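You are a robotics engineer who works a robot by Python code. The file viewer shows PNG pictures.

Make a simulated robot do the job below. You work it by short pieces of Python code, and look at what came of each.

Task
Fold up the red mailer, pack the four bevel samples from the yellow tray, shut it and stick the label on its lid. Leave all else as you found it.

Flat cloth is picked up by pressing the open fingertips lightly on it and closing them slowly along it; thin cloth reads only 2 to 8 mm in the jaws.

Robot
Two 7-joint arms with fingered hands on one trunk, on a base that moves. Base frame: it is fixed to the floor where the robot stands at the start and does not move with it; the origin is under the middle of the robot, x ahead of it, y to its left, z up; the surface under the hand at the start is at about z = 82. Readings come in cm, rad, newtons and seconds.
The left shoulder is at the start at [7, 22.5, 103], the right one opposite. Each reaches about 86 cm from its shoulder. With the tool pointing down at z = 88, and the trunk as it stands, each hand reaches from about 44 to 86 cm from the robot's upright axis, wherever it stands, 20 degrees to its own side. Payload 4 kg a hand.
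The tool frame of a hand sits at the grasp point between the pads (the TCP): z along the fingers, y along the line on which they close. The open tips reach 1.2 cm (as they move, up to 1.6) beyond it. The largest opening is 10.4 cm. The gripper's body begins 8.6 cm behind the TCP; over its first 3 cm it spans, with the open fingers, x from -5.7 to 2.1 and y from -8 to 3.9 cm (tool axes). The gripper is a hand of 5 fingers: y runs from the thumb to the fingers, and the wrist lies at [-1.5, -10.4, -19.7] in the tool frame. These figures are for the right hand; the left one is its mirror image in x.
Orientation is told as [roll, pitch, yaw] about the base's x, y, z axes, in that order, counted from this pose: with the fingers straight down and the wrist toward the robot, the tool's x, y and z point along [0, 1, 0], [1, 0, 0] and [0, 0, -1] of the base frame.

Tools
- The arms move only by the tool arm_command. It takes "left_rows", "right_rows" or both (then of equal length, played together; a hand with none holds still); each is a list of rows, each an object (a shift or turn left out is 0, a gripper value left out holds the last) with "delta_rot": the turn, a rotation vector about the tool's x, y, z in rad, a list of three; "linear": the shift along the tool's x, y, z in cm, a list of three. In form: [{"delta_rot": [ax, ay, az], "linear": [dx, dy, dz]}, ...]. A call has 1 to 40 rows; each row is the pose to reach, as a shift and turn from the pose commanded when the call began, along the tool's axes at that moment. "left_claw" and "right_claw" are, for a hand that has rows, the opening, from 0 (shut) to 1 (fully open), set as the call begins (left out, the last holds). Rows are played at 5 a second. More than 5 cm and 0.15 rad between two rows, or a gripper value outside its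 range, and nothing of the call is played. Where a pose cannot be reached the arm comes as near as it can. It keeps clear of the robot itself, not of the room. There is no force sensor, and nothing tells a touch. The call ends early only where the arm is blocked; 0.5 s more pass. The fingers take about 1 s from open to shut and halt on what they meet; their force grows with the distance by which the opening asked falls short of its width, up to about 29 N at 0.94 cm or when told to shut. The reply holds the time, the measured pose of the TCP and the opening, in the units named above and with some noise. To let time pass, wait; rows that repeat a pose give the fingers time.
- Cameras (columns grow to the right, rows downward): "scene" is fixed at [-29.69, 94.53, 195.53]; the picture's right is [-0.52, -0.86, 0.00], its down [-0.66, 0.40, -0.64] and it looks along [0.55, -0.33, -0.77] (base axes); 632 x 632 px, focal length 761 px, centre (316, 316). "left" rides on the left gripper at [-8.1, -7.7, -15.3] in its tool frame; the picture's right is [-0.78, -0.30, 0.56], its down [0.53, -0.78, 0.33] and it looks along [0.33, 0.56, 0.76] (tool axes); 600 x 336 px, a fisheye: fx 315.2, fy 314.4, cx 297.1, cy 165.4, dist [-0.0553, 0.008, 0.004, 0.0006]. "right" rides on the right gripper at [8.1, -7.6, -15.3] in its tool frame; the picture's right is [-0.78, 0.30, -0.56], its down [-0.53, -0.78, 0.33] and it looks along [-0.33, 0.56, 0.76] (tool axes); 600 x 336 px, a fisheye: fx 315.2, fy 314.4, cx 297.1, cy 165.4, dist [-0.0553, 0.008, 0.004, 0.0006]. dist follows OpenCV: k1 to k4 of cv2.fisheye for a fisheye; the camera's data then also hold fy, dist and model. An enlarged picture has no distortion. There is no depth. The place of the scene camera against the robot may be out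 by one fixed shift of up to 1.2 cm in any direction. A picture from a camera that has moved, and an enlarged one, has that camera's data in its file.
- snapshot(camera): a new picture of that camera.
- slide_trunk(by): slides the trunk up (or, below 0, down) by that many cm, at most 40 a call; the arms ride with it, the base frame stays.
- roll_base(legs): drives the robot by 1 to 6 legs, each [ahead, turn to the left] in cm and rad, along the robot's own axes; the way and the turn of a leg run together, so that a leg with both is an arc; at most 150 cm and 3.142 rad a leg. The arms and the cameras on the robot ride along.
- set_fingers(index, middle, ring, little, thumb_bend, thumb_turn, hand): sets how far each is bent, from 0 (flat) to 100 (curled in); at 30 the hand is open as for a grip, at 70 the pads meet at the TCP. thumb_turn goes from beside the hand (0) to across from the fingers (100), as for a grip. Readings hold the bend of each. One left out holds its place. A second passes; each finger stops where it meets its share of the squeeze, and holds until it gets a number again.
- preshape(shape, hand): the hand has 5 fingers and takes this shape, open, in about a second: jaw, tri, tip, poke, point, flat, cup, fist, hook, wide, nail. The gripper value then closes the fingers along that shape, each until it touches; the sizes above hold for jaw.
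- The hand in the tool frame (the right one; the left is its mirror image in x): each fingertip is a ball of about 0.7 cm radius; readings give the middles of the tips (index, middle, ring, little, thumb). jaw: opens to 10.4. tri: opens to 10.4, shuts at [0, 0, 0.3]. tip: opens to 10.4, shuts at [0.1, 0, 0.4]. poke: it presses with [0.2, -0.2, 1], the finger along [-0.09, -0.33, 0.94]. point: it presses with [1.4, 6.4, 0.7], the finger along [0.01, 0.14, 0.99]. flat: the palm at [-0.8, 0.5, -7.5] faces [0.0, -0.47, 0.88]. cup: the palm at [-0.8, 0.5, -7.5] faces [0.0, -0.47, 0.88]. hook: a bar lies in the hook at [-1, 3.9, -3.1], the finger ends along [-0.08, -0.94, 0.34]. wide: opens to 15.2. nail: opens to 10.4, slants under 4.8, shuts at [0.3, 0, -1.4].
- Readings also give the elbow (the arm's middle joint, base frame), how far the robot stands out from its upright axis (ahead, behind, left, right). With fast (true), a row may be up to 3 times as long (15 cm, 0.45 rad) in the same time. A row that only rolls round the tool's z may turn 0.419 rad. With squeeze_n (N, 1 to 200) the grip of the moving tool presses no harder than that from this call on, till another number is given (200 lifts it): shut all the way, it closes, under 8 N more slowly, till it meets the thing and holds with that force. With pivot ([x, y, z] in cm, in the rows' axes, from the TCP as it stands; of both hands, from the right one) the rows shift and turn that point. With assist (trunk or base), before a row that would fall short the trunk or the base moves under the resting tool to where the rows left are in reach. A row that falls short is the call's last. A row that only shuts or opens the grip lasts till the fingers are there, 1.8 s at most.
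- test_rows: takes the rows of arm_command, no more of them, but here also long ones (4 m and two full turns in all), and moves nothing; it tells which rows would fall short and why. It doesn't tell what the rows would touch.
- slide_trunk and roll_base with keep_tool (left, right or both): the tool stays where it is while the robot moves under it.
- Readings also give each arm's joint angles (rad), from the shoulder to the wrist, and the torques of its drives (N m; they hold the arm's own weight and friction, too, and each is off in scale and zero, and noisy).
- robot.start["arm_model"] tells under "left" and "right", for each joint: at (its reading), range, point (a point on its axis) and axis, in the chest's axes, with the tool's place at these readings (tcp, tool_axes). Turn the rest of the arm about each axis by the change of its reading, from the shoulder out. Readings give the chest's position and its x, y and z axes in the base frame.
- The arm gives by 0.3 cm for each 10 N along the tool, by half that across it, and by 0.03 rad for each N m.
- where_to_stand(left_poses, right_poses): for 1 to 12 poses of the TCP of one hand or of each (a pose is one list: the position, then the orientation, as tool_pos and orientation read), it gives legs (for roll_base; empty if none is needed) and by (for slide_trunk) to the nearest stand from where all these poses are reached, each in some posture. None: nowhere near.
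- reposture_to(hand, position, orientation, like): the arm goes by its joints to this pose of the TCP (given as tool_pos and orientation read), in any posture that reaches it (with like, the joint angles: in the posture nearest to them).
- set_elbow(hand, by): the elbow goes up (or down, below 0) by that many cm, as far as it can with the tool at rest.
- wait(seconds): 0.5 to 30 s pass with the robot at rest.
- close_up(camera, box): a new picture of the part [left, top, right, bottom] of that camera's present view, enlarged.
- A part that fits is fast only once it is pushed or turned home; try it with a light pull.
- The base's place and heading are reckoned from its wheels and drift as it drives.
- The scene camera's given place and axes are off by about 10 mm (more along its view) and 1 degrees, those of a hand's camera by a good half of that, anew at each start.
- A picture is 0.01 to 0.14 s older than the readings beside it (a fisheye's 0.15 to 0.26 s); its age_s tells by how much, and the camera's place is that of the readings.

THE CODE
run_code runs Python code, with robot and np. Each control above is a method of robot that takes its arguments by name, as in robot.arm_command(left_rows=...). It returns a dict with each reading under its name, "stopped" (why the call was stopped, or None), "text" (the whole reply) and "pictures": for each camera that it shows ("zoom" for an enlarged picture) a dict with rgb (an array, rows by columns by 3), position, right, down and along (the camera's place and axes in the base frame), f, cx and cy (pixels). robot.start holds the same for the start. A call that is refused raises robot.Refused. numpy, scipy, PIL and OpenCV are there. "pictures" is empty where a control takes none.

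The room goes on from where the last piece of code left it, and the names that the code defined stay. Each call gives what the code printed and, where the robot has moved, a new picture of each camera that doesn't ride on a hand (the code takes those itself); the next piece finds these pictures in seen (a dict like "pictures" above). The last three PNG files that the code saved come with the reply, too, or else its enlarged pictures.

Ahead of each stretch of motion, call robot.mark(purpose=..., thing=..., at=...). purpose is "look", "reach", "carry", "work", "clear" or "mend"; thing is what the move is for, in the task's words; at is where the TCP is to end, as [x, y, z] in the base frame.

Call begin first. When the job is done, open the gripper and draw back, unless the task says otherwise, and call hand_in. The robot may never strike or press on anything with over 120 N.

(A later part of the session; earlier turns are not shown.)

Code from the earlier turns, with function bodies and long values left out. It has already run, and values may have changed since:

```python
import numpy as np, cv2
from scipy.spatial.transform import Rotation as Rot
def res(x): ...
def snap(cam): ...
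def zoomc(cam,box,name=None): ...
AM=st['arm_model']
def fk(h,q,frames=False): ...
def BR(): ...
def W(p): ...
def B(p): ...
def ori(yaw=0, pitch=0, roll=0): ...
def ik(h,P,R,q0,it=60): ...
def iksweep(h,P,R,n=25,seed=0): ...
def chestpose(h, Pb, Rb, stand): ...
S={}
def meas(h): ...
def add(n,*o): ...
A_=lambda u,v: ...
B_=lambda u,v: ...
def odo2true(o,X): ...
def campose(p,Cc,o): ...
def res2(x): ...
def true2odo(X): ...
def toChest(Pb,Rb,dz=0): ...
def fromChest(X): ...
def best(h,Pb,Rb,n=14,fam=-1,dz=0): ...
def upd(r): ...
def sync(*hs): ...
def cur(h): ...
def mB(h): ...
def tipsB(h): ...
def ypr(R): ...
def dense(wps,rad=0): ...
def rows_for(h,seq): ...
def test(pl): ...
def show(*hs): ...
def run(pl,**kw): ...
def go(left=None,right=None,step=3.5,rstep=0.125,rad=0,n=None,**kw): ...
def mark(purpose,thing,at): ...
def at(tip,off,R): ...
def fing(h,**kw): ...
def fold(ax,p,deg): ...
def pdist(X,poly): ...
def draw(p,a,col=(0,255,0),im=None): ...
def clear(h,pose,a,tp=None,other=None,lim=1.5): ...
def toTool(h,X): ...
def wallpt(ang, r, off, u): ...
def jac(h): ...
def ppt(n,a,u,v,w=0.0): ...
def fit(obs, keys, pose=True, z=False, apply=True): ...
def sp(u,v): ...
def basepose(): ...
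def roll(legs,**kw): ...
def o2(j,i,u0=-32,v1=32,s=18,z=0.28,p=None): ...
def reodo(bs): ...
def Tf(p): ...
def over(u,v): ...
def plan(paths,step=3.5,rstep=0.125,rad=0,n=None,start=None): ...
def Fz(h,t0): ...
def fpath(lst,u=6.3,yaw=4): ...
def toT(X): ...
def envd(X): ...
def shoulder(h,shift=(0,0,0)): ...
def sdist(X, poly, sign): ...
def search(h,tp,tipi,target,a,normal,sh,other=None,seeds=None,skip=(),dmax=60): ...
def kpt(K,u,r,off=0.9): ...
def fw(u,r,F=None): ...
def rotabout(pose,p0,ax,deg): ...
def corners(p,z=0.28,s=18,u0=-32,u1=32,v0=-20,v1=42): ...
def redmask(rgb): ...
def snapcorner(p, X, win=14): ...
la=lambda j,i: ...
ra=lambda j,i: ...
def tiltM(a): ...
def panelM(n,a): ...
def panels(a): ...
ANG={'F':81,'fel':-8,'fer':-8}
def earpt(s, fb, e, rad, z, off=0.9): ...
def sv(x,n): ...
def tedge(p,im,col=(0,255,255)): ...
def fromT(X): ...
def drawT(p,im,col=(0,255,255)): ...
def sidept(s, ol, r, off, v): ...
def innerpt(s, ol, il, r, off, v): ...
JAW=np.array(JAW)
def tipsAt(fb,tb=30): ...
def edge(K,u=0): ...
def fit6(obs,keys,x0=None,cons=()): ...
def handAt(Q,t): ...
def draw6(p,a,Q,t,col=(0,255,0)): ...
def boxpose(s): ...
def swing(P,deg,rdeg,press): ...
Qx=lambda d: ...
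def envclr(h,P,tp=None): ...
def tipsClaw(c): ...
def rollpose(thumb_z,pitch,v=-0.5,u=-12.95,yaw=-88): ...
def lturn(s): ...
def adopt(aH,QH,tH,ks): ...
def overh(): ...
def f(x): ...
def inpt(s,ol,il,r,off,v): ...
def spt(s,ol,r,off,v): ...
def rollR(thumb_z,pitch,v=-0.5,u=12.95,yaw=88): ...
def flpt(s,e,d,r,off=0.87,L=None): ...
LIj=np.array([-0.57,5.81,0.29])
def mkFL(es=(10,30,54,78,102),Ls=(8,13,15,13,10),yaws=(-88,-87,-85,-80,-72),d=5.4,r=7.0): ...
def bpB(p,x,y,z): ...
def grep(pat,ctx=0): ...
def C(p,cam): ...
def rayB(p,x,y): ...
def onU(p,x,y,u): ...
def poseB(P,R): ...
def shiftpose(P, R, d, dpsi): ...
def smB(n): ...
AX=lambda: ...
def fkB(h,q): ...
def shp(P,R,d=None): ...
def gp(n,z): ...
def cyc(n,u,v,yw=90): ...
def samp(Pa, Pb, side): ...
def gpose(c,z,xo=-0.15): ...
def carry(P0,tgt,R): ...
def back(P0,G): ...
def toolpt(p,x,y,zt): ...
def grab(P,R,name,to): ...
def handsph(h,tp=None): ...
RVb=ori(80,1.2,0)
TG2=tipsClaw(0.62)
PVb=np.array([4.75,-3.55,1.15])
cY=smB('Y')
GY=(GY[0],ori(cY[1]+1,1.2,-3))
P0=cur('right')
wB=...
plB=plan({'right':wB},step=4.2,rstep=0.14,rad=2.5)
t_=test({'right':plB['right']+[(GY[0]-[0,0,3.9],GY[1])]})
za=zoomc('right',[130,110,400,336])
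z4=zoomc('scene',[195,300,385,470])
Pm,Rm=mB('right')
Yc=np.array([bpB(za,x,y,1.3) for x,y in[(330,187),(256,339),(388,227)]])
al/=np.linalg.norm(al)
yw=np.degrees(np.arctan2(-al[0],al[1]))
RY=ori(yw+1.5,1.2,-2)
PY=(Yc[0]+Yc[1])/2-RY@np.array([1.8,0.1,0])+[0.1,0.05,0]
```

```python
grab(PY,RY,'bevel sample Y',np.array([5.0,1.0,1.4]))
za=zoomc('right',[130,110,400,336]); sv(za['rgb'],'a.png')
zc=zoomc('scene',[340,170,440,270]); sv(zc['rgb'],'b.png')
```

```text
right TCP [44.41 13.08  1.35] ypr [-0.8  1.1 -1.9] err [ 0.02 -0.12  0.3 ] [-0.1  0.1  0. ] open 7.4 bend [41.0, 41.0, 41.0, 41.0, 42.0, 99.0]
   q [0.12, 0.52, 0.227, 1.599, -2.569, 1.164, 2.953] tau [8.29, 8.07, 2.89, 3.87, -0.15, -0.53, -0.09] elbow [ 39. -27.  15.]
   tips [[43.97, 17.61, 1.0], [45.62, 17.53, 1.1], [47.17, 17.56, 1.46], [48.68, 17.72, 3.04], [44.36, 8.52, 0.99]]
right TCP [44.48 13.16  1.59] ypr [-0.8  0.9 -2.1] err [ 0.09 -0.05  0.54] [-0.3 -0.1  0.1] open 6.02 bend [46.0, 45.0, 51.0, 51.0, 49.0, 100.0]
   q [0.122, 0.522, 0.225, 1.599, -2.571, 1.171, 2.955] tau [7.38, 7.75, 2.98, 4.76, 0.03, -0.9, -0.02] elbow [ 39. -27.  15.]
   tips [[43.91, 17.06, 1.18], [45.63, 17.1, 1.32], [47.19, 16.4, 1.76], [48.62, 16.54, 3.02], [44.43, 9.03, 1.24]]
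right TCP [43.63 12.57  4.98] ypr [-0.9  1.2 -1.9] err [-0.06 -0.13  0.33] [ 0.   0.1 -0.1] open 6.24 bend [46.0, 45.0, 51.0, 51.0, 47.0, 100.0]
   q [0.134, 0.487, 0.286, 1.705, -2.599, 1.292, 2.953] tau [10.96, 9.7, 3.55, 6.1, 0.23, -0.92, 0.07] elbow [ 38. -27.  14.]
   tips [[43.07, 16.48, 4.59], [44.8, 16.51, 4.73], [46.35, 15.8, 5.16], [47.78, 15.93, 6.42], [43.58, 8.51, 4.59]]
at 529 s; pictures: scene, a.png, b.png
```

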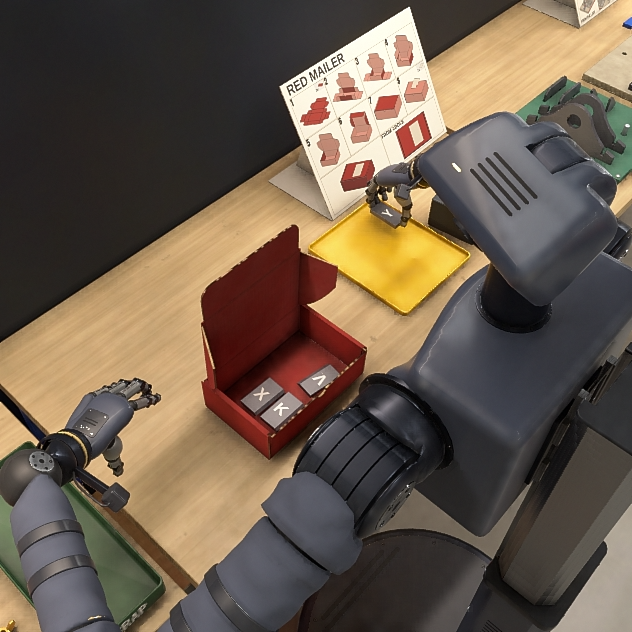

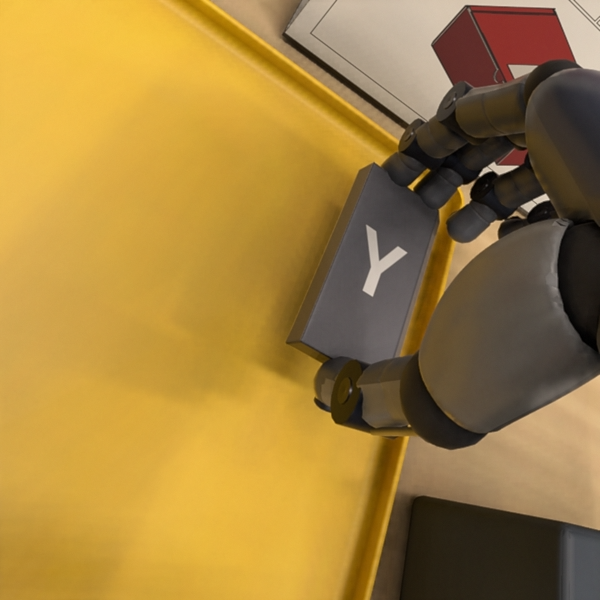

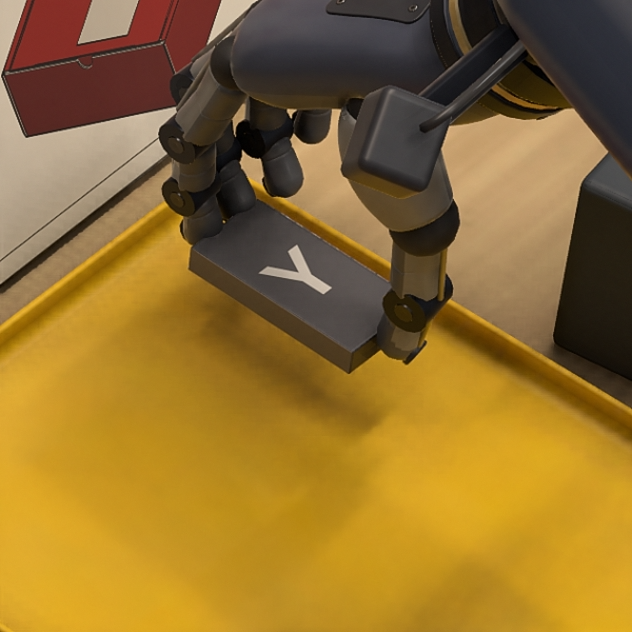

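```python
PYb=np.array([4.8,0.95,1.3]);RYb=ori(77,1.2,-8)
wC=[(np.array([38,6,9.]),ori(16,1,-1)),(np.array([24,-6.3,11.]),ori(64,1,0)),(np.array([13,-6.3,11.]),ori(77,1,0)),(np.array([4.2,-3.8,10.8]),ori(77,1,-3)),(PYb+[-0.3,-2.0,4.5],RYb),(PYb+[-0.1,0,2.2],RYb),(PYb+[0,0,1.2],RYb)]
plC=plan({'right':wC},step=3.4,rstep=0.13,rad=2.0)
plC['right']+= [(PYb+[0,0,0.45],RYb)]
for P in plC['right']:
    c_=clear('right',P,ANG,tp=TG2,lim=1.3)
    if c_: print(P[0].round(1),c_)
t_=test(plC);print(len(plC['right']),t_[:100])
```

```text
[4.7 0.7 3.6] [('fr', 'wrist', 0.6), ('ir', 'thumb', 1.2)]
[4.8 1.  2.5] [('base', 'indexT', 1.1), ('fr', 'wrist', 0.1), ('ir', 'thumb', 1.0)]
[4.8 1.  1.8] [('base', 'indexT', 0.4), ('fr', 'wrist', 0.1), ('ir', 'thumb', 0.9), ('table', 'indexT', 0.7)]
21 every row is in reach
right fingertips at the last pose, as now bent (base frame): [[40.6, 58.1, 83.
at 529 s; pictures: scene
```

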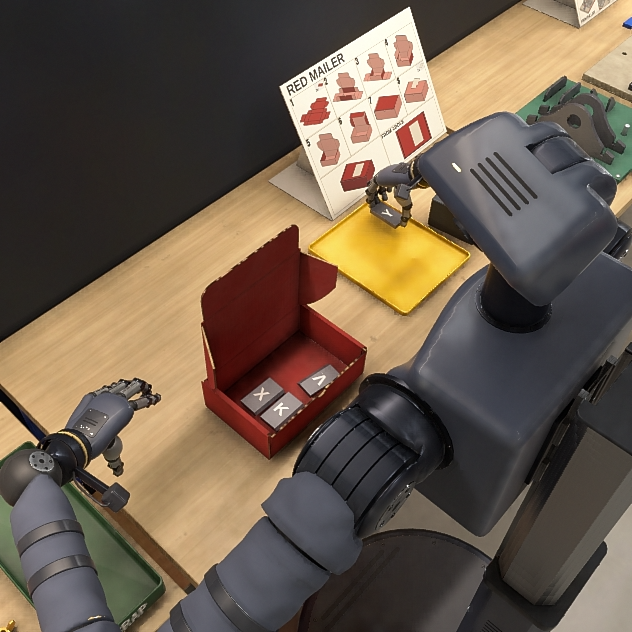

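```python
RYb=ori(76.5,1.2,-9.5)
wC[-3:]=[(PYb+[-0.3,-2.0,4.5],RYb),(PYb+[-0.1,0,2.2],RYb),(PYb+[0,0,1.2],RYb)]
plC=plan({'right':wC},step=3.4,rstep=0.13,rad=2.0)
plC['right']+= [(PYb+[0,0,0.5],RYb)]
r=run(plC);show('right')
za=zoomc('right',[130,60,430,336]); sv(za['rgb'],'a.png')
z4=zoomc('scene',[195,250,405,470]); sv(draw(z4,ANG),'b.png')
```

```text
right TCP [4.92 0.88 1.9 ] ypr [76.7  1.2 -9.6] err [ 0.12 -0.07  0.1 ] [ 0.1 -0.1  0.2] open 6.24 bend [46.0, 45.0, 51.0, 51.0, 47.0, 100.0]
   q [0.103, 0.339, -0.489, 2.04, -2.45, 1.337, 2.4] tau [8.0, 0.7, 2.98, 6.61, 0.35, -0.88, 0.06] elbow [ 32. -28.  12.]
   tips [[1.0, 1.23, 1.43], [1.33, 2.89, 1.8], [2.34, 4.19, 2.43], [2.47, 5.44, 3.87], [8.88, 0.01, 1.52]]
at 534 s; pictures: scene, a.png, b.png
```

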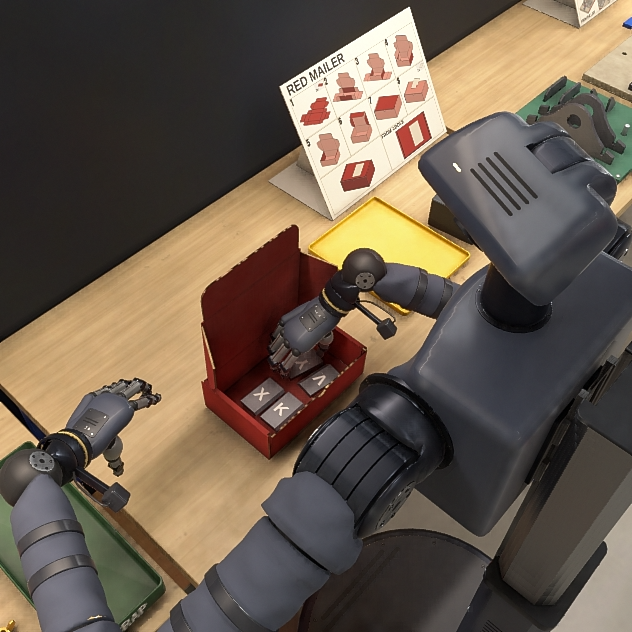

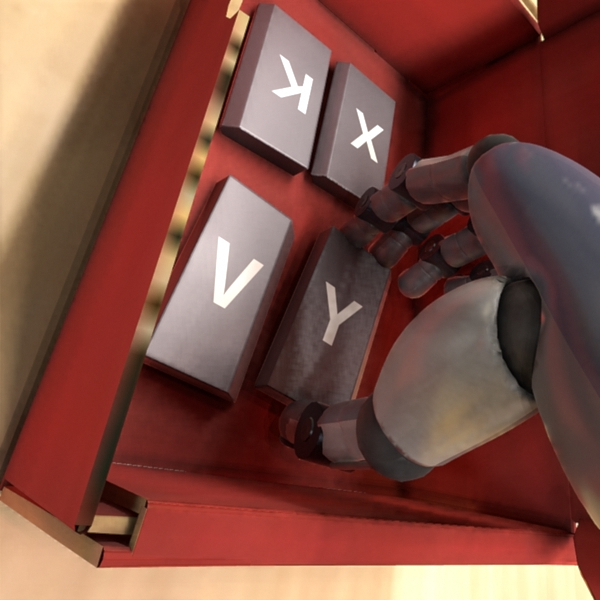

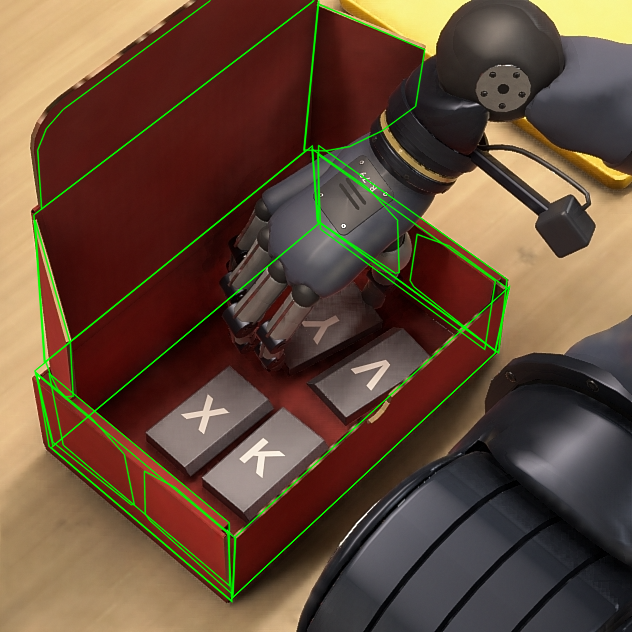

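```python
PYb=np.array([4.7,0.9,1.45]);RYb=ori(76.5,1.2,-8.5)
r=run({'right':[(PYb,RYb)]})
mark('clear','bevel sample Y',PYb+[0,-4,9])
r=run({'right':[(PYb,RYb)]},right_claw=0.74);show()
za=zoomc('right',[130,60,430,336]); sv(za['rgb'],'a.png')
print(AX(),B(np.array(S['chest position'])), S['trunk travel left (down, up)'])
```

```text
left TCP [-28.02   3.57  14.06] ypr [-70.7  22.1   0.3] err [ 0.02 -0.37  0.06] [0.1 0.  0. ] open 10.17 bend [31.0, 30.0, 30.0, 30.0, 30.0, 97.0]
   q [0.059, 1.155, -0.195, 1.861, 2.053, -1.004, -1.183] tau [7.53, 10.54, 6.66, 3.16, 0.93, 0.37, 0.05] elbow [-53. -30.  29.]
   tips [[-22.66, 4.79, 15.96], [-23.05, 6.47, 15.96], [-23.64, 7.98, 16.3], [-25.17, 9.08, 17.98], [-33.17, 1.82, 11.68]]
right TCP [4.84 0.7  1.68] ypr [76.7  1.4 -8.4] err [ 0.14 -0.2   0.23] [-0.   0.2  0.2] open 7.73 bend [40.0, 40.0, 41.0, 43.0, 40.0, 99.0]
   q [0.108, 0.335, -0.485, 2.023, -2.435, 1.34, 2.396] tau [7.5, 0.86, 2.67, 5.75, 0.43, -0.7, 0.03] elbow [ 32. -27.  12.]
   tips [[0.31, 1.17, 1.24], [0.7, 2.83, 1.5], [0.96, 4.37, 2.18], [1.63, 5.44, 3.73], [9.45, -0.34, 1.33]]
[ -0.465 -39.952   0.   ] [ -0.572 -39.961  42.85 ] [-74.4, 19.6]
at 536 s; pictures: scene, a.png
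```

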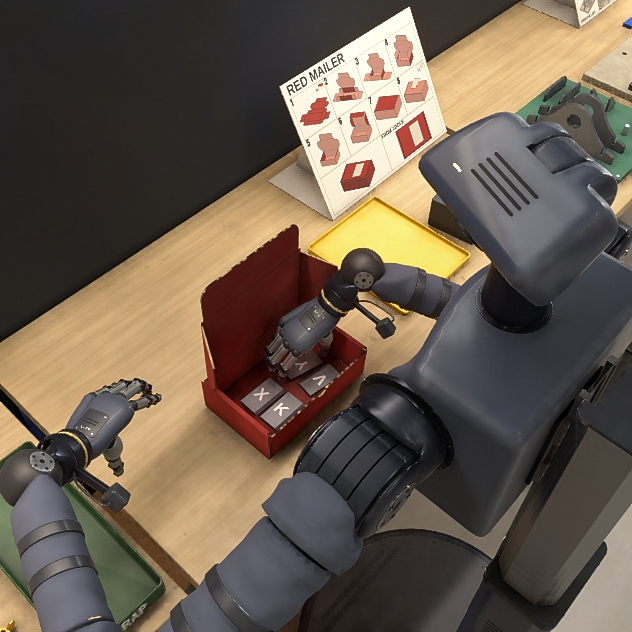

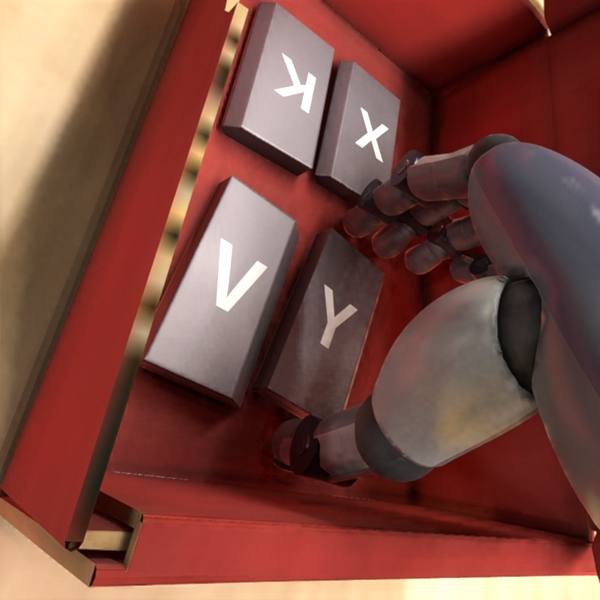

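```python
MX=np.diag([-1.,1,1])
def side(h,b,phi,tilt=0):
    # hand lying sideways, pointing inward; b: fingers reach further in than the thumb; phi: rolled forward about u; tilt: wrist raised
    b=np.radians(b);R=np.array([[0,0,1],[-np.sin(b),np.cos(b),0],[-np.cos(b),-np.sin(b),0]]).T
    R=Rot.from_euler('x',phi,degrees=True).as_matrix()@Rot.from_euler('y',-tilt,degrees=True).as_matrix()@R
    return R if h=='right' else MX@R@MX
def tpH(h,tp): return np.asarray(tp)*([1,1,1] if h=='right' else [-1,1,1])
FAM={'right':1,'left':-1}
def rep(h,P,fam=None):
    o=best(h,P[0],P[1],n=10,fam=fam or FAM[h]);return (round(float(o[0][0]),2),o[0][1].round(2).tolist(),o[0][2].round(0).tolist()) if o else None
T55=tipsClaw(0.55)
for h,s in(('right',1),('left',-1)):
    print(h)
    for b,phi in[(-15,0),(-5,0),(-15,15)]:
        P=at(np.array([0.5*s,6.2,20.7]),tpH(h,JAW)[0],side(h,b,phi));print(' anvil',b,phi,rep(h,P))
    P=at(np.array([-5.8*s,8.5,28.3]),tpH(h,JAW)[0],ori(90*s,0,0));print(' pull0',rep(h,P))
    P=at(np.array([-5.8*s,8.5,28.3]),tpH(h,JAW)[0],ori(90*s,0,-15*s));print(' pull0b',rep(h,P))
    P=at(np.array([-5.8*s,1.0,22.3]),tpH(h,JAW)[0],ori(90*s,0,-25*s));print(' pull1',rep(h,P))
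    for lam,lead in[(4,20),(4,35),(50,20),(50,35)]:
        a=dict(ANG);a['L']=lam+4
        P=at(ppt('L',a,9.4*s,15.25+13.2,-0.87),tpH(h,T55)[0],side(h,17,lam+lead));print(' close',lam,lead,rep(h,P))
```

```text
right
 anvil -15 0 (0.25, [0.62, 0.87, -1.54, 2.26, 2.09, 0.8, 0.19], [46.0, -19.0, 24.0])
 anvil -5 0 (0.3, [-0.12, 0.61, -0.55, 2.21, -2.33, 0.18, -1.93], [40.0, -34.0, 15.0])
 anvil -15 15 (0.43, [0.69, 0.81, -1.7, 2.08, 1.68, 0.93, 0.4], [44.0, -18.0, 24.0])
 pull0 (0.57, [2.01, 0.51, -1.99, 1.7, -0.8, 0.8, 2.44], [36.0, -6.0, 55.0])
 pull0b (0.22, [2.32, 0.41, -2.35, 1.91, -0.66, 0.37, 2.3], [34.0, -9.0, 63.0])
 pull1 (0.21, [0.65, 0.3, -0.66, 2.31, -2.3, 1.68, 2.66], [31.0, -12.0, 19.0])
 close 4 20 (0.82, [0.79, 1.05, -1.4, 1.69, 0.32, 0.78, 1.87], [50.0, -20.0, 30.0])
 close 4 35 (0.91, [0.75, 1.0, -1.35, 1.6, 0.28, 0.9, 1.66], [48.0, -19.0, 29.0])
 close 50 20 (0.89, [0.51, 1.0, -1.25, 1.62, 0.16, 1.12, 1.06], [49.0, -23.0, 26.0])
 close 50 35 (0.81, [0.41, 0.92, -1.03, 1.56, -0.03, 1.2, 0.98], [47.0, -23.0, 24.0])
left
 anvil -15 0 (0.27, [-0.34, 0.18, -0.39, 2.25, 0.71, -0.38, 0.92], [-28.0, -42.0, 11.0])
 anvil -5 0 (0.31, [1.11, 0.86, -2.02, 2.2, -1.18, -0.82, -2.58], [-47.0, -13.0, 32.0])
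 anvil -15 15 (0.45, [-0.28, 0.27, -0.46, 2.06, 2.21, -0.18, -0.67], [-31.0, -40.0, 12.0])
 pull0 (0.54, [1.26, 0.4, -0.97, 1.68, 1.57, -1.46, -0.4], [-34.0, -3.0, 34.0])
 pull0b (0.62, [1.23, 0.45, -0.98, 1.89, 1.35, -1.38, -0.37], [-36.0, -4.0, 34.0])
 pull1 (0.23, [0.85, 0.43, -0.88, 2.28, 0.92, -1.49, -0.31], [-36.0, -9.0, 24.0])
 close 4 20 (0.75, [0.08, 0.34, -0.03, 1.7, 2.0, -1.16, -0.25], [-34.0, -29.0, 12.0])
 close 4 35 (0.74, [0.13, 0.34, -0.06, 1.61, 2.1, -1.21, -0.58], [-34.0, -27.0, 12.0])
 close 50 20 (0.59, [-0.06, 0.32, -0.04, 1.63, 2.23, -1.41, -1.27], [-34.0, -33.0, 12.0])
 close 50 35 (0.54, [0.02, 0.4, -0.14, 1.57, 2.33, -1.44, -1.57], [-36.0, -31.0, 12.0])
at 536 s; pictures: none, as the robot has not moved
```

```python
ANG['T']=0
T74=tipsClaw(0.74)
def touch(h,pose,a,panel,tp,dirv,want=0.0):
    # slide pose along dirv until its clearance to the panel is 'want'
    nm,c,r=handsph(h,tp);poly=panels(a)[panel]
    def g(t):
        d=pdist(pose[0]+np.array(dirv)*t+c@pose[1].T,poly)-r-0.14;return d.min(),d.argmin()
    t=-4
    while g(t)[0]>want and t<8: t+=0.05
    i=g(t)[1];P=(pose[0]+np.array(dirv)*t,pose[1]);return P,nm[i],(P[0]+P[1]@c[i]).round(1)
RA=side('right',10,3)
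AN,nm_,cp=touch('right',(np.array([-2.5,0,19.9]),RA),ANG,'L',T74,[0,1,0]);print(AN[0],nm_,cp)
print(clear('right',AN,ANG,tp=T74,lim=3),rep('right',AN))
def slerpR(R0,R1,t): return R0@Rot.from_rotvec(Rot.from_matrix(R0.T@R1).as_rotvec()*t).as_matrix()
P0=cur('right');Ru=ori(80,8,-8)
wRa=[(P0[0]+[-0.3,-1.2,2.8],P0[1]),(np.array([3.8,-3.2,10.8]),ori(78,1,-8)),(np.array([0.5,-4.5,15.5]),slerpR(Ru,RA,0.5)),(AN[0]+[0,-2.6,-0.3],RA),(AN[0]+[0,-0.6,0],RA)]
def tuckpt(al,s,lam):
    a=dict(ANG);a['L']=lam+4;a['T']=al-lam
    return ppt('T',a,5.8,30.2+s,-0.87),a
def pullP(al,s,lam,rl):
    tip,a=tuckpt(al,s,lam);return at(tip,LIj,ori(-93,0,rl)),a
PL0,a0=pullP(4.8,5.6,4.8,0);print(PL0[0],(PL0[0]+tpH('left',JAW)@PL0[1].T).round(1))
wLa=[(np.array([-24,11.5,22.]),ori(-82,12,0)),(np.array([-14,12.2,28.5]),ori(-90,3,0)),(PL0[0]+[-2,2.2,0],PL0[1]),(PL0[0]+[0,1.0,0],PL0[1])]
plA=plan({'right':wRa,'left':wLa},step=3.8,rstep=0.135,rad=2.5)
for a_,b_ in zip(plA['left'],plA['right']):
    print(a_[0].round(1),clear('left',a_,ANG,tp=JAW,other=(b_,T74),lim=1.3),'|',b_[0].round(1),clear('right',b_,ANG,tp=T74,lim=1.3))
print(test(plA)[:300])
```

```text
[-2.5  0.4 19.9] index [ 0.3  5.9 20.8]
[('L', 'index', 0.1), ('T', 'index', 1.0), ('fr', 'wrist', 1.7)] (0.45, [0.97, 0.89, -1.75, 2.06, 1.47, 0.44, 0.99], [46.0, -15.0, 30.0])
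[ 0.028  8.201 28.562] [[ 5.8  7.3 28.3]
 [ 6.   9.  28.2]
 [ 6.1 10.7 28.6]
 [ 5.9 12.2 30.5]
 [-5.9  8.6 28.4]]
[-27.8   4.4  14.5] [] | [4.6 0.4 2.6] [('base', 'thumbT', 1.3), ('fr', 'wrist', 0.9), ('ir', 'thumb', 1.1)]
[-27.3   5.4  15.6] [] | [ 4.3 -0.7  5.1] []
[-26.5   6.7  17. ] [] | [ 4.  -2.1  8.3] []
[-25.8   8.1  18.4] [] | [ 3.6 -3.3 11.1] []
[-25.1   9.4  19.8] [] | [ 3.1 -3.5 11.7] []
[-24.3  10.7  21.2] [] | [ 2.7 -3.6 12.3] []
[-23.   11.4  22.6] [] | [ 2.3 -3.8 12.9] []
[-21.3  11.7  23.8] [] | [ 1.9 -4.  13.5] []
[-19.5  11.8  24.9] [] | [ 1.5 -4.1 14.1] []
[-17.8  11.9  26. ] [] | [ 1.  -4.3 14.7] [('fr', 'palm', 1.0)]
[-16.1  12.1  27.1] [] | [ 0.6 -4.4 15.3] [('fr', 'palm', 0.9)]
[-14.2  12.1  28.1] [] | [ 0.2 -4.3 15.9] [('fr', 'palm', 0.9)]
[-12.2  11.9  28.5] [] | [-0.2 -4.  16.4] [('fr', 'palm', 1.0)]
[-10.2  11.6  28.5] [] | [-0.6 -3.7 17. ] [('fr', 'palm', 1.3)]
[-8.1 11.3 28.5] [] | [-1.  -3.4 17.5] []
[-6.1 11.  28.5] [] | [-1.4 -3.1 18.1] []
[-4.  10.7 28.6] [] | [-1.8 -2.7 18.6] []
[-2.  10.2 28.6] [] | [-2.2 -2.4 19.2] []
[-0.6  9.6 28.6] [] | [-2.5 -1.4 19.7] []
[ 0.   9.2 28.6] [('T', 'indexT', 1.0)] | [-2.5 -0.2 19.9] [('L', 'index', 0.7)]
right hand would fall short: row 15, 16, 17, 18, 19, 20 (row 15: the arm would meet the robot's body; short by 1.0 cm and 0.157 rad; another posture of the arm reaches the last pose; with assist the robot looks for a place from which the rows are in reach)
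left fingertips at the last pose, as now be
at 536 s; pictures: scene
```

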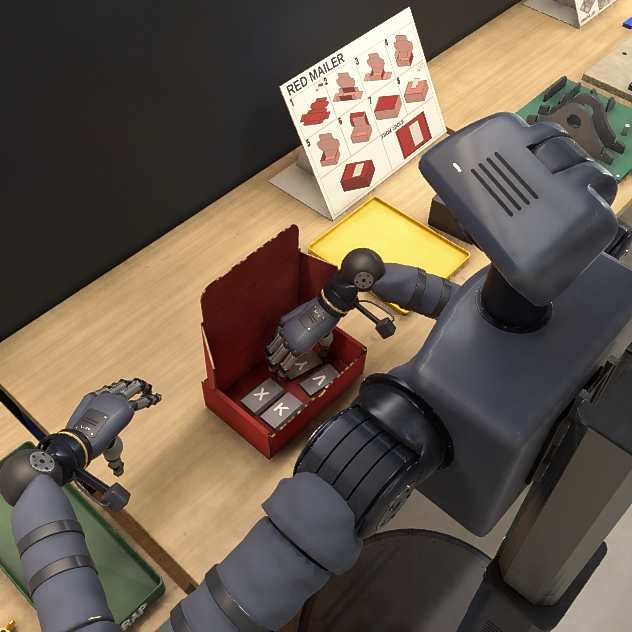

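```python
print(np.array(AM['right']['axis'][6])@np.array(AM['right']['tool_axes']).T)
def tst(pl):
    t=test(pl);return t.split('\n')[0][:230]
for b,phi,tilt in[(10,3,0),(17,5,0),(24,5,0),(17,10,10),(24,10,12),(17,12,0)]:
    RA=side('right',b,phi,tilt)
    AN,nm_,cp=touch('right',(np.array([-3,0,19.8]),RA),ANG,'L',T74,[0,1,0])
    nm,c,r=handsph('right',T74);X=AN[0]+c@RA.T;m=(X[:,0]<11)&(X[:,1]+r>0.5)
    print((b,phi,tilt),AN[0].round(1),nm_,cp,'top',(X[m,2]+r[m]).max().round(1),clear('right',AN,ANG,tp=T74,lim=2.5)[1:])
    for mid in(slerpR(Ru,RA,0.5),ori(95,45,-15),side('right',25,60,-0)):
        w=[(P0[0]+[-0.3,-1.2,2.8],P0[1]),(np.array([3.8,-3.2,10.8]),ori(78,1,-8)),(np.array([0.5,-5,16.5]),mid),(AN[0]+[0,-2.6,-0.3],RA),(AN[0]+[0,-0.6,0],RA)]
        print('    ',tst({'right':w}))
```

```text
[-0.     0.602  0.799]
(10, 3, 0) [-3.   0.4 19.8] index [-0.2  5.9 20.7] top 22.4 [('T', 'index', 1.1), ('fr', 'wrist', 1.9)]
     right hand would fall short: row 4, 5 (row 4: the arm would meet the robot's body; short by 3.9 cm and 0.681 rad; another posture of the arm reaches the last pose; with assist the robot looks for a place from which the rows are in
     every row is in reach
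     every row is in reach
(17, 5, 0) [-3.  -0.  19.8] ring [ 0.4  6.1 17.5] top 22.5 [('T', 'index', 0.9), ('fr', 'wrist', 0.3)]
     right hand would fall short: row 4, 5 (row 4: the arm would meet the robot's body; short by 3.6 cm and 0.646 rad; another posture of the arm reaches the last pose; with assist the robot looks for a place from which the rows are in
     every row is in reach
     every row is in reach
(24, 5, 0) [-3.  -0.7 19.8] palm [ 3.9  5.4 16.4] top 22.7 [('T', 'palm', 0.9), ('fr', 'wrist', -0.8)]
     right hand would fall short: row 4, 5 (row 4: the arm would meet the robot's body; short by 3.5 cm and 0.646 rad; another posture of the arm reaches the last pose; with assist the robot looks for a place from which the rows are in
     every row is in reach
     every row is in reach
(17, 10, 10) [-3.  -0.2 19.8] ring [ 0.8  6.  18.7] top 24.8 [('T', 'index', 0.6), ('fr', 'wrist', 0.9)]
     right hand would fall short: row 4, 5 (row 4: the arm would meet the robot's body; short by 3.4 cm and 0.559 rad; another posture of the arm reaches the last pose; with assist the robot looks for a place from which the rows are in
     every row is in reach
     every row is in reach
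(24, 10, 12) [-3.  -0.8 19.8] palm [ 4.5  5.2 18.4] top 25.5 [('T', 'palm', 0.5), ('fr', 'wrist', 0.4)]
     right hand would fall short: row 4, 5 (row 4: the arm would meet the robot's body; short by 3.5 cm and 0.576 rad; another posture of the arm reaches the last pose; with assist the robot looks for a place from which the rows are in
     every row is in reach
     every row is in reach
(17, 12, 0) [-3.  -0.4 19.8] little [ 1.3  6.2 16.7] top 22.9 [('T', 'index', 0.8), ('fr', 'wrist', 0.4)]
     right hand would fall short: row 4, 5 (row 4: the arm would meet the robot's body; short by 2.7 cm and 0.454 rad; another posture of the arm reaches the last pose; with assist the robot looks for a place from which the rows are in
     every row is in reach
     every row is in reach
at 536 s; pictures: scene
```

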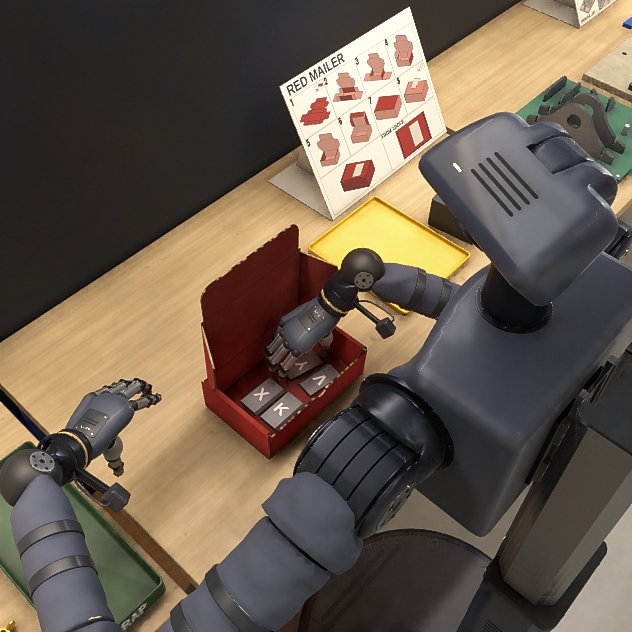

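```python
RA=side('right',10,2)
AN,nm_,cp=touch('right',(np.array([-2.8,0,19.9]),RA),ANG,'L',T74,[0,1,0]);print(AN[0],nm_,cp)
wRa=[(P0[0]+[-0.3,-1.2,2.8],P0[1]),(np.array([3.6,-3.4,10.8]),ori(80,4,-8)),(np.array([-0.5,-5.5,16.]),ori(95,42,-18)),(AN[0]+[0,-2.8,-0.3],RA),(AN[0]+[0,-0.6,0],RA)]
plA=plan({'right':wRa,'left':wLa},step=3.8,rstep=0.14,rad=2.5)
for a_,b_ in zip(plA['left'],plA['right']):
    print(a_[0].round(1),clear('left',a_,ANG,tp=JAW,other=(b_,T74),lim=1.3),'|',b_[0].round(1),clear('right',b_,ANG,tp=T74,lim=1.3))
print(tst(plA))
```

```text
[-2.8  0.4 19.9] index [-0.   5.9 20.7]
[-27.9   4.3  14.4] [] | [4.6 0.4 2.6] [('base', 'thumbT', 1.3), ('fr', 'wrist', 0.9), ('ir', 'thumb', 1.1)]
[-27.4   5.1  15.2] [] | [ 4.3 -0.7  5.1] []
[-26.9   6.1  16.3] [] | [ 3.9 -2.2  8.3] []
[-26.3   7.2  17.4] [] | [ 3.3 -3.5 11.2] []
[-25.7   8.2  18.5] [] | [ 2.6 -3.9 12.1] []
[-25.2   9.3  19.7] [] | [ 1.9 -4.3 13. ] []
[-24.6  10.3  20.8] [] | [ 1.2 -4.6 13.9] []
[-23.7  11.1  21.9] [] | [ 0.5 -5.  14.8] []
[-22.6  11.6  22.9] [] | [-0.2 -5.3 15.7] []
[-21.2  11.7  23.8] [] | [-0.6 -5.3 16.2] []
[-19.9  11.8  24.7] [] | [-0.8 -5.1 16.5] []
[-18.5  11.9  25.6] [] | [-1.  -4.9 16.7] []
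[-17.1  12.   26.5] [] | [-1.1 -4.7 17. ] [('fr', 'palm', 1.1)]
[-15.8  12.1  27.3] [] | [-1.3 -4.5 17.2] [('fr', 'palm', 0.8)]
[-14.3  12.1  28. ] [] | [-1.4 -4.2 17.5] [('fr', 'palm', 0.7)]
[-12.7  12.   28.4] [] | [-1.6 -4.  17.7] [('fr', 'palm', 0.9)]
[-11.1  11.8  28.5] [] | [-1.7 -3.8 17.9] [('fr', 'palm', 1.1)]
[-9.5 11.5 28.5] [] | [-1.9 -3.6 18.2] []
[-7.9 11.3 28.5] [] | [-2.1 -3.4 18.4] []
[-6.3 11.  28.5] [] | [-2.2 -3.2 18.7] []
[-4.7 10.8 28.5] [] | [-2.4 -3.  18.9] []
[-3.1 10.5 28.6] [] | [-2.5 -2.8 19.2] []
[-1.5 10.  28.6] [] | [-2.7 -2.6 19.4] []
[-0.5  9.5 28.6] [] | [-2.8 -1.5 19.7] []
[ 0.   9.2 28.6] [('T', 'indexT', 1.0)] | [-2.8 -0.2 19.9] [('L', 'index', 0.7)]
every row is in reach
at 536 s; pictures: scene
```

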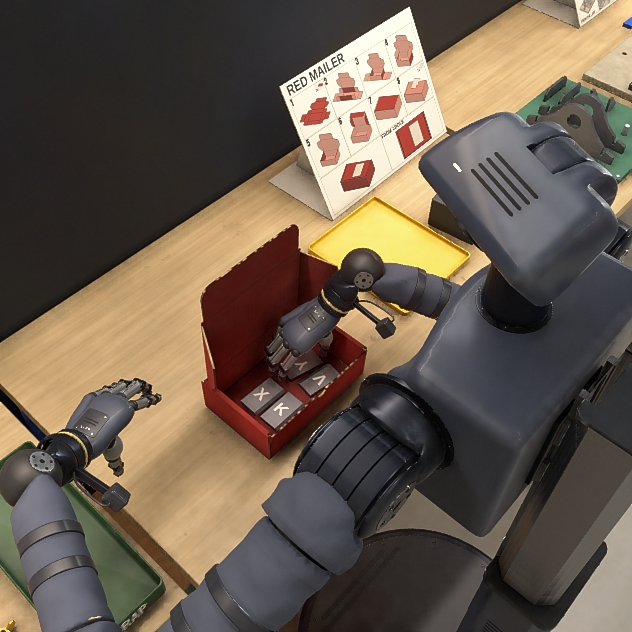

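```python
wRa[2]=(np.array([-1.0,-6.5,16.]),ori(95,42,-18));wRa[3]=(AN[0]+[0,-3.4,-0.3],RA)
plA=plan({'right':wRa,'left':wLa},step=3.8,rstep=0.14,rad=2.5)
t_=tst(plA);print(t_)
if t_.startswith('every'):
    mark('reach','tuck flap of the red mailer lid',PL0[0])
    r=run(plA);show()
    z2=zoomc('scene',[150,170,420,470]); sv(draw(z2,ANG),'a.png')
    pr=snap('right');sv(draw(pr,ANG),'b.png');pl_=snap('left');sv(draw(pl_,ANG),'c.png')
```

```text
every row is in reach
left TCP [ 0.25  8.96 28.79] ypr [-92.7   0.3   0.2] err [ 0.22 -0.24  0.23] [ 0.2 -0.4  0.3] open 10.38 bend [30.0, 30.0, 30.0, 30.0, 30.0, 97.0]
   q [1.204, 0.347, -0.88, 1.663, 1.532, -1.552, -0.447] tau [16.19, -0.68, 6.18, 2.71, 0.63, 0.58, 0.08] elbow [-33.  -3.  32.]
   tips [[6.08, 8.07, 28.52], [6.24, 9.77, 28.46], [6.39, 11.39, 28.79], [6.08, 12.95, 30.75], [-5.67, 9.27, 28.59]]
right TCP [-2.64 -0.35 20.05] ypr [90.9 80.9 88.3] err [ 0.16 -0.15  0.15] [-0.3  0.  -0. ] open 7.72 bend [40.0, 41.0, 41.0, 41.0, 40.0, 99.0]
   q [0.29, 0.792, -0.937, 2.094, -0.798, 0.087, 3.03] tau [8.25, 4.75, 6.18, 4.95, 0.01, -0.29, -0.09] elbow [ 44. -25.  19.]
   tips [[-3.86, 4.09, 20.78], [-3.87, 4.04, 19.1], [-3.45, 4.27, 17.47], [-2.09, 4.65, 16.05], [-2.06, -5.06, 19.91]]
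at 542 s; pictures: scene, a.png, b.png, c.png
```

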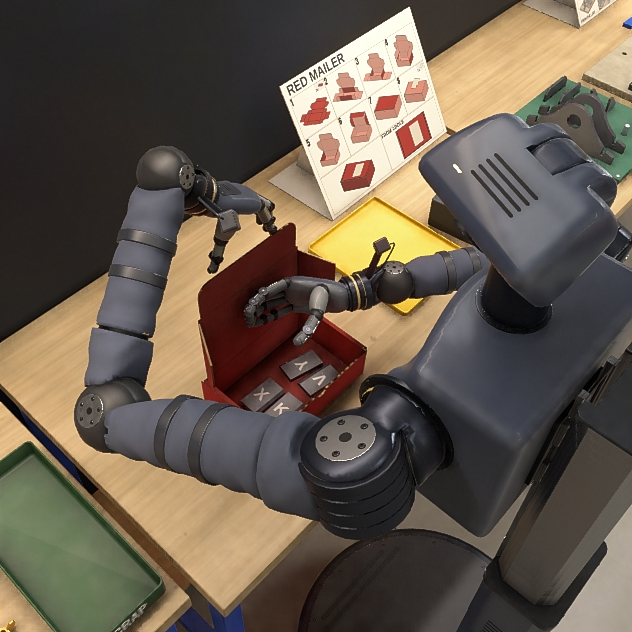

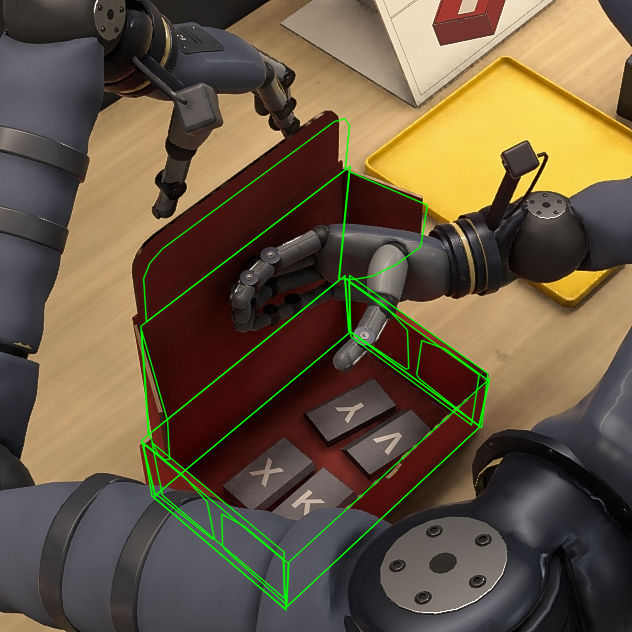

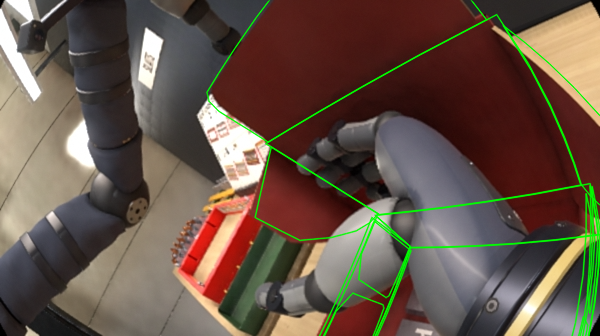

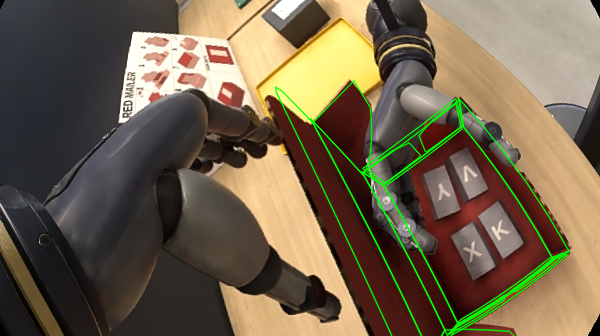

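```python
z5=zoomc('scene',[185,215,345,375]); sv(z5['rgb'],'a.png')
z6=zoomc('left',[230,60,440,336]); sv(draw(z6,ANG),'b.png')
```

```text
at 542 s; pictures: a.png, b.png
```

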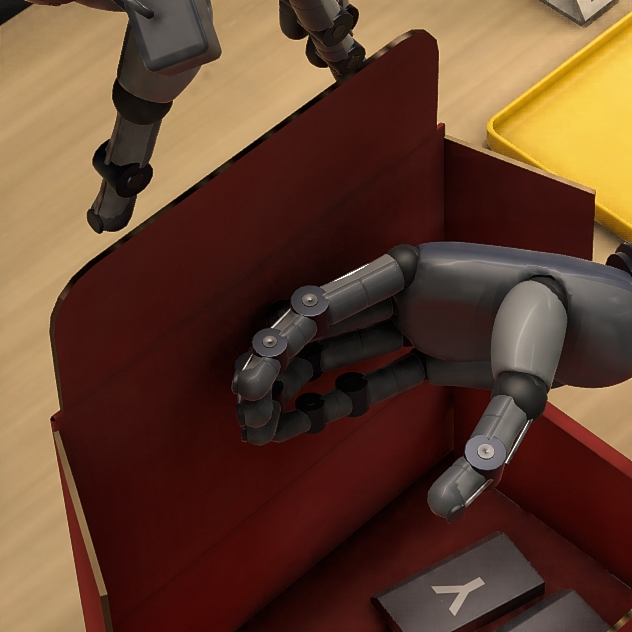

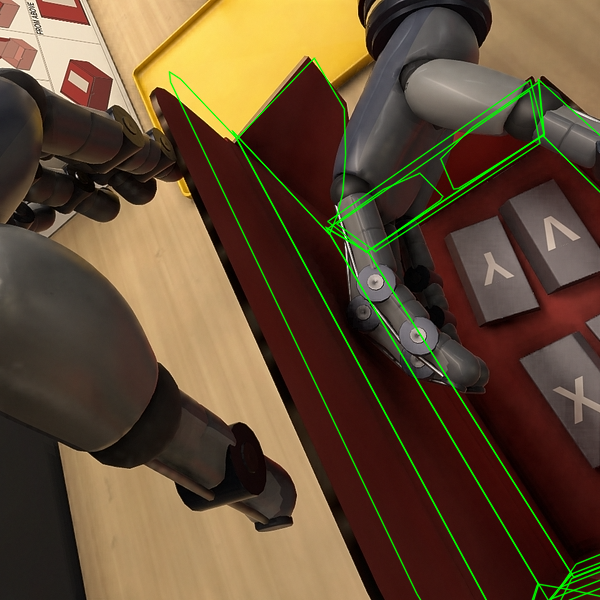

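```python
ANG['T']=-4;ANG['L']=8.3
def pullP(al,s,lam,rl):
    tip,a=tuckpt(al,s,lam);return at(tip,LIj,ori(-87,0,-rl)),a
print((ori(-87,0,10)@np.array([1.5,-10.4,-19.7])).round(1),(ori(-87,0,-10)@np.array([1.5,-10.4,-19.7])).round(1))
AN2=(AN[0]+[-0.15,0.45,-0.1],RA)
wT=[]
for al,lam,rl in[(3,4.5,0),(15,5,-2),(30,6,-5),(45,6,-8),(60,6,-11),(76,5.5,-14)]:
    P,a=pullP(al,5.4,lam,rl);wT.append(P)
    print(al,P[0].round(1),(P[0]+P[1]@np.array([1.5,-10.4,-19.7])).round(1),clear('left',P,a,tp=JAW,other=(AN2,T74),lim=1.0),clear('right',AN2,a,tp=T74,lim=1.0))
plT=plan({'left':wT},step=1.6,rad=0.5)
plT['left']=[cur('left')]+plT['left'];plT['right']=[AN2]*len(plT['left'])
print(len(plT['left']),tst(plT))
```

```text
[-10.3  -2.5  19.7] [-10.6   4.3  19.1]
3 [-0.   7.9 28.4] [-10.5   8.8  48.1] [('T', 'indexT', -0.0)] [('L', 'index', -0.3)]
15 [-0.   6.6 28.4] [-10.5   6.8  48.1] [('T', 'indexT', 0.0)] [('L', 'index', -0.4)]
30 [-0.   4.9 28. ] [-10.4   4.1  47.8] [('T', 'indexT', 0.0)] [('L', 'index', -0.6), ('T', 'index', 0.9)]
45 [-0.   3.6 27.4] [-10.3   1.8  47.1] [('T', 'indexT', 0.0)] [('L', 'index', -0.6), ('T', 'index', 0.9)]
60 [-0.   2.6 26.4] [-10.3  -0.3  46.1] [('T', 'indexT', 0.0), ('other palm', 'indexT', 3.3)] [('L', 'index', -0.6), ('T', 'index', 0.9)]
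76 [-0.   1.9 25.2] [-10.2  -2.   44.7] [('T', 'indexT', 0.0), ('other palm', 'indexT', 2.1)] [('L', 'index', -0.5), ('T', 'palm', 0.9)]
9 every row is in reach
at 542 s; pictures: scene
```

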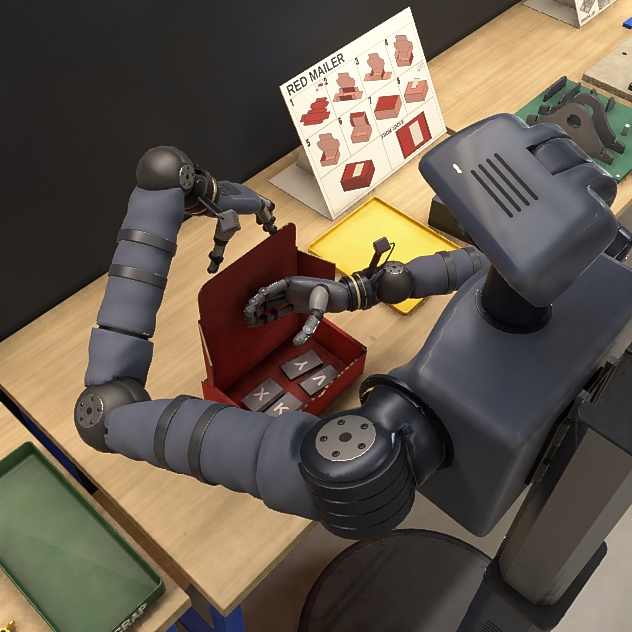

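```python
mark('work','tuck flap of the red mailer lid (fold)',wT[-1][0])
r=run(plT);show()
a=dict(ANG);a['L']=9.5;a['T']=70
z2=zoomc('scene',[150,170,420,470]); sv(draw(z2,a),'a.png')
pr=snap('right');sv(draw(pr,a),'b.png');pl_=snap('left');sv(draw(pl_,a),'c.png')
```

```text
left TCP [ 0.19  1.45 25.62] ypr [-86.7   0.4  14.1] err [ 0.22 -0.45  0.45] [ 0.1 -0.4  0.2] open 9.87 bend [30.0, 30.0, 30.0, 30.0, 10.0, 99.0]
   q [1.08, 0.476, -0.956, 2.175, 1.197, -1.442, -0.131] tau [11.79, 0.31, 4.78, 1.65, 0.21, 0.26, -0.01] elbow [-37.  -6.  29.]
   tips [[5.97, 1.04, 25.16], [5.96, 3.05, 25.63], [6.05, 4.43, 26.29], [5.61, 5.43, 28.55], [-5.64, 0.98, 25.49]]
right TCP [-2.94  0.7  20.03] ypr [90.9 80.9 88.3] err [ 0.01 -0.15  0.23] [-0.3  0.  -0. ] open 7.84 bend [40.0, 39.0, 41.0, 41.0, 40.0, 99.0]
   q [0.318, 0.777, -0.942, 2.059, -0.784, 0.101, 3.03] tau [8.86, 4.61, 6.53, 5.25, 0.17, -0.25, -0.11] elbow [ 44. -24.  20.]
   tips [[-4.16, 5.14, 20.76], [-4.11, 5.5, 19.11], [-3.75, 5.33, 17.45], [-2.39, 5.7, 16.03], [-2.35, -4.01, 19.89]]
at 545 s; pictures: scene, a.png, b.png, c.png
```

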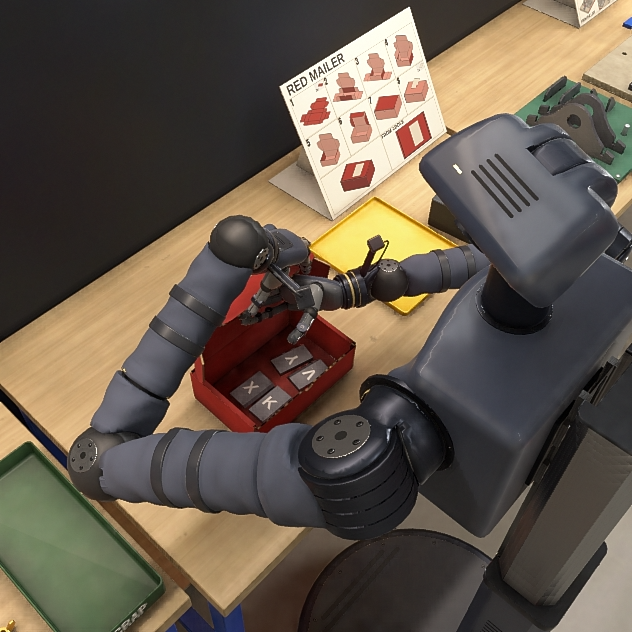

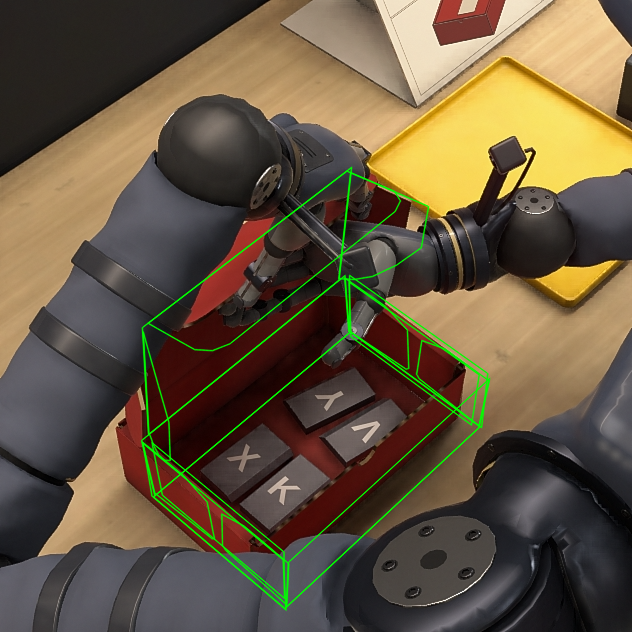

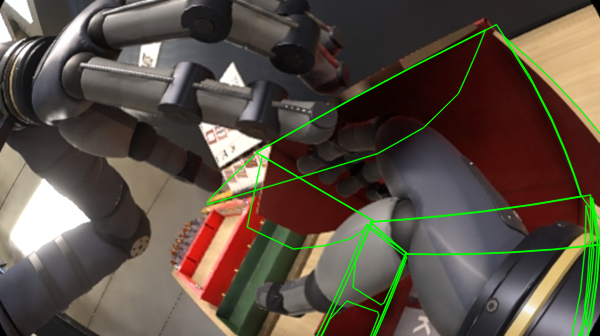

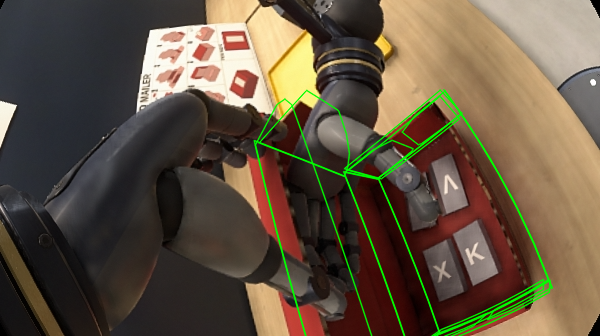

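```python
z5=zoomc('scene',[180,250,370,440]); sv(z5['rgb'],'a.png')
z6=zoomc('left',[230,70,470,336]); sv(z6['rgb'],'b.png')
z7=zoomc('right',[200,0,520,230]); sv(z7['rgb'],'c.png')
```

```text
at 545 s; pictures: a.png, b.png, c.png
```

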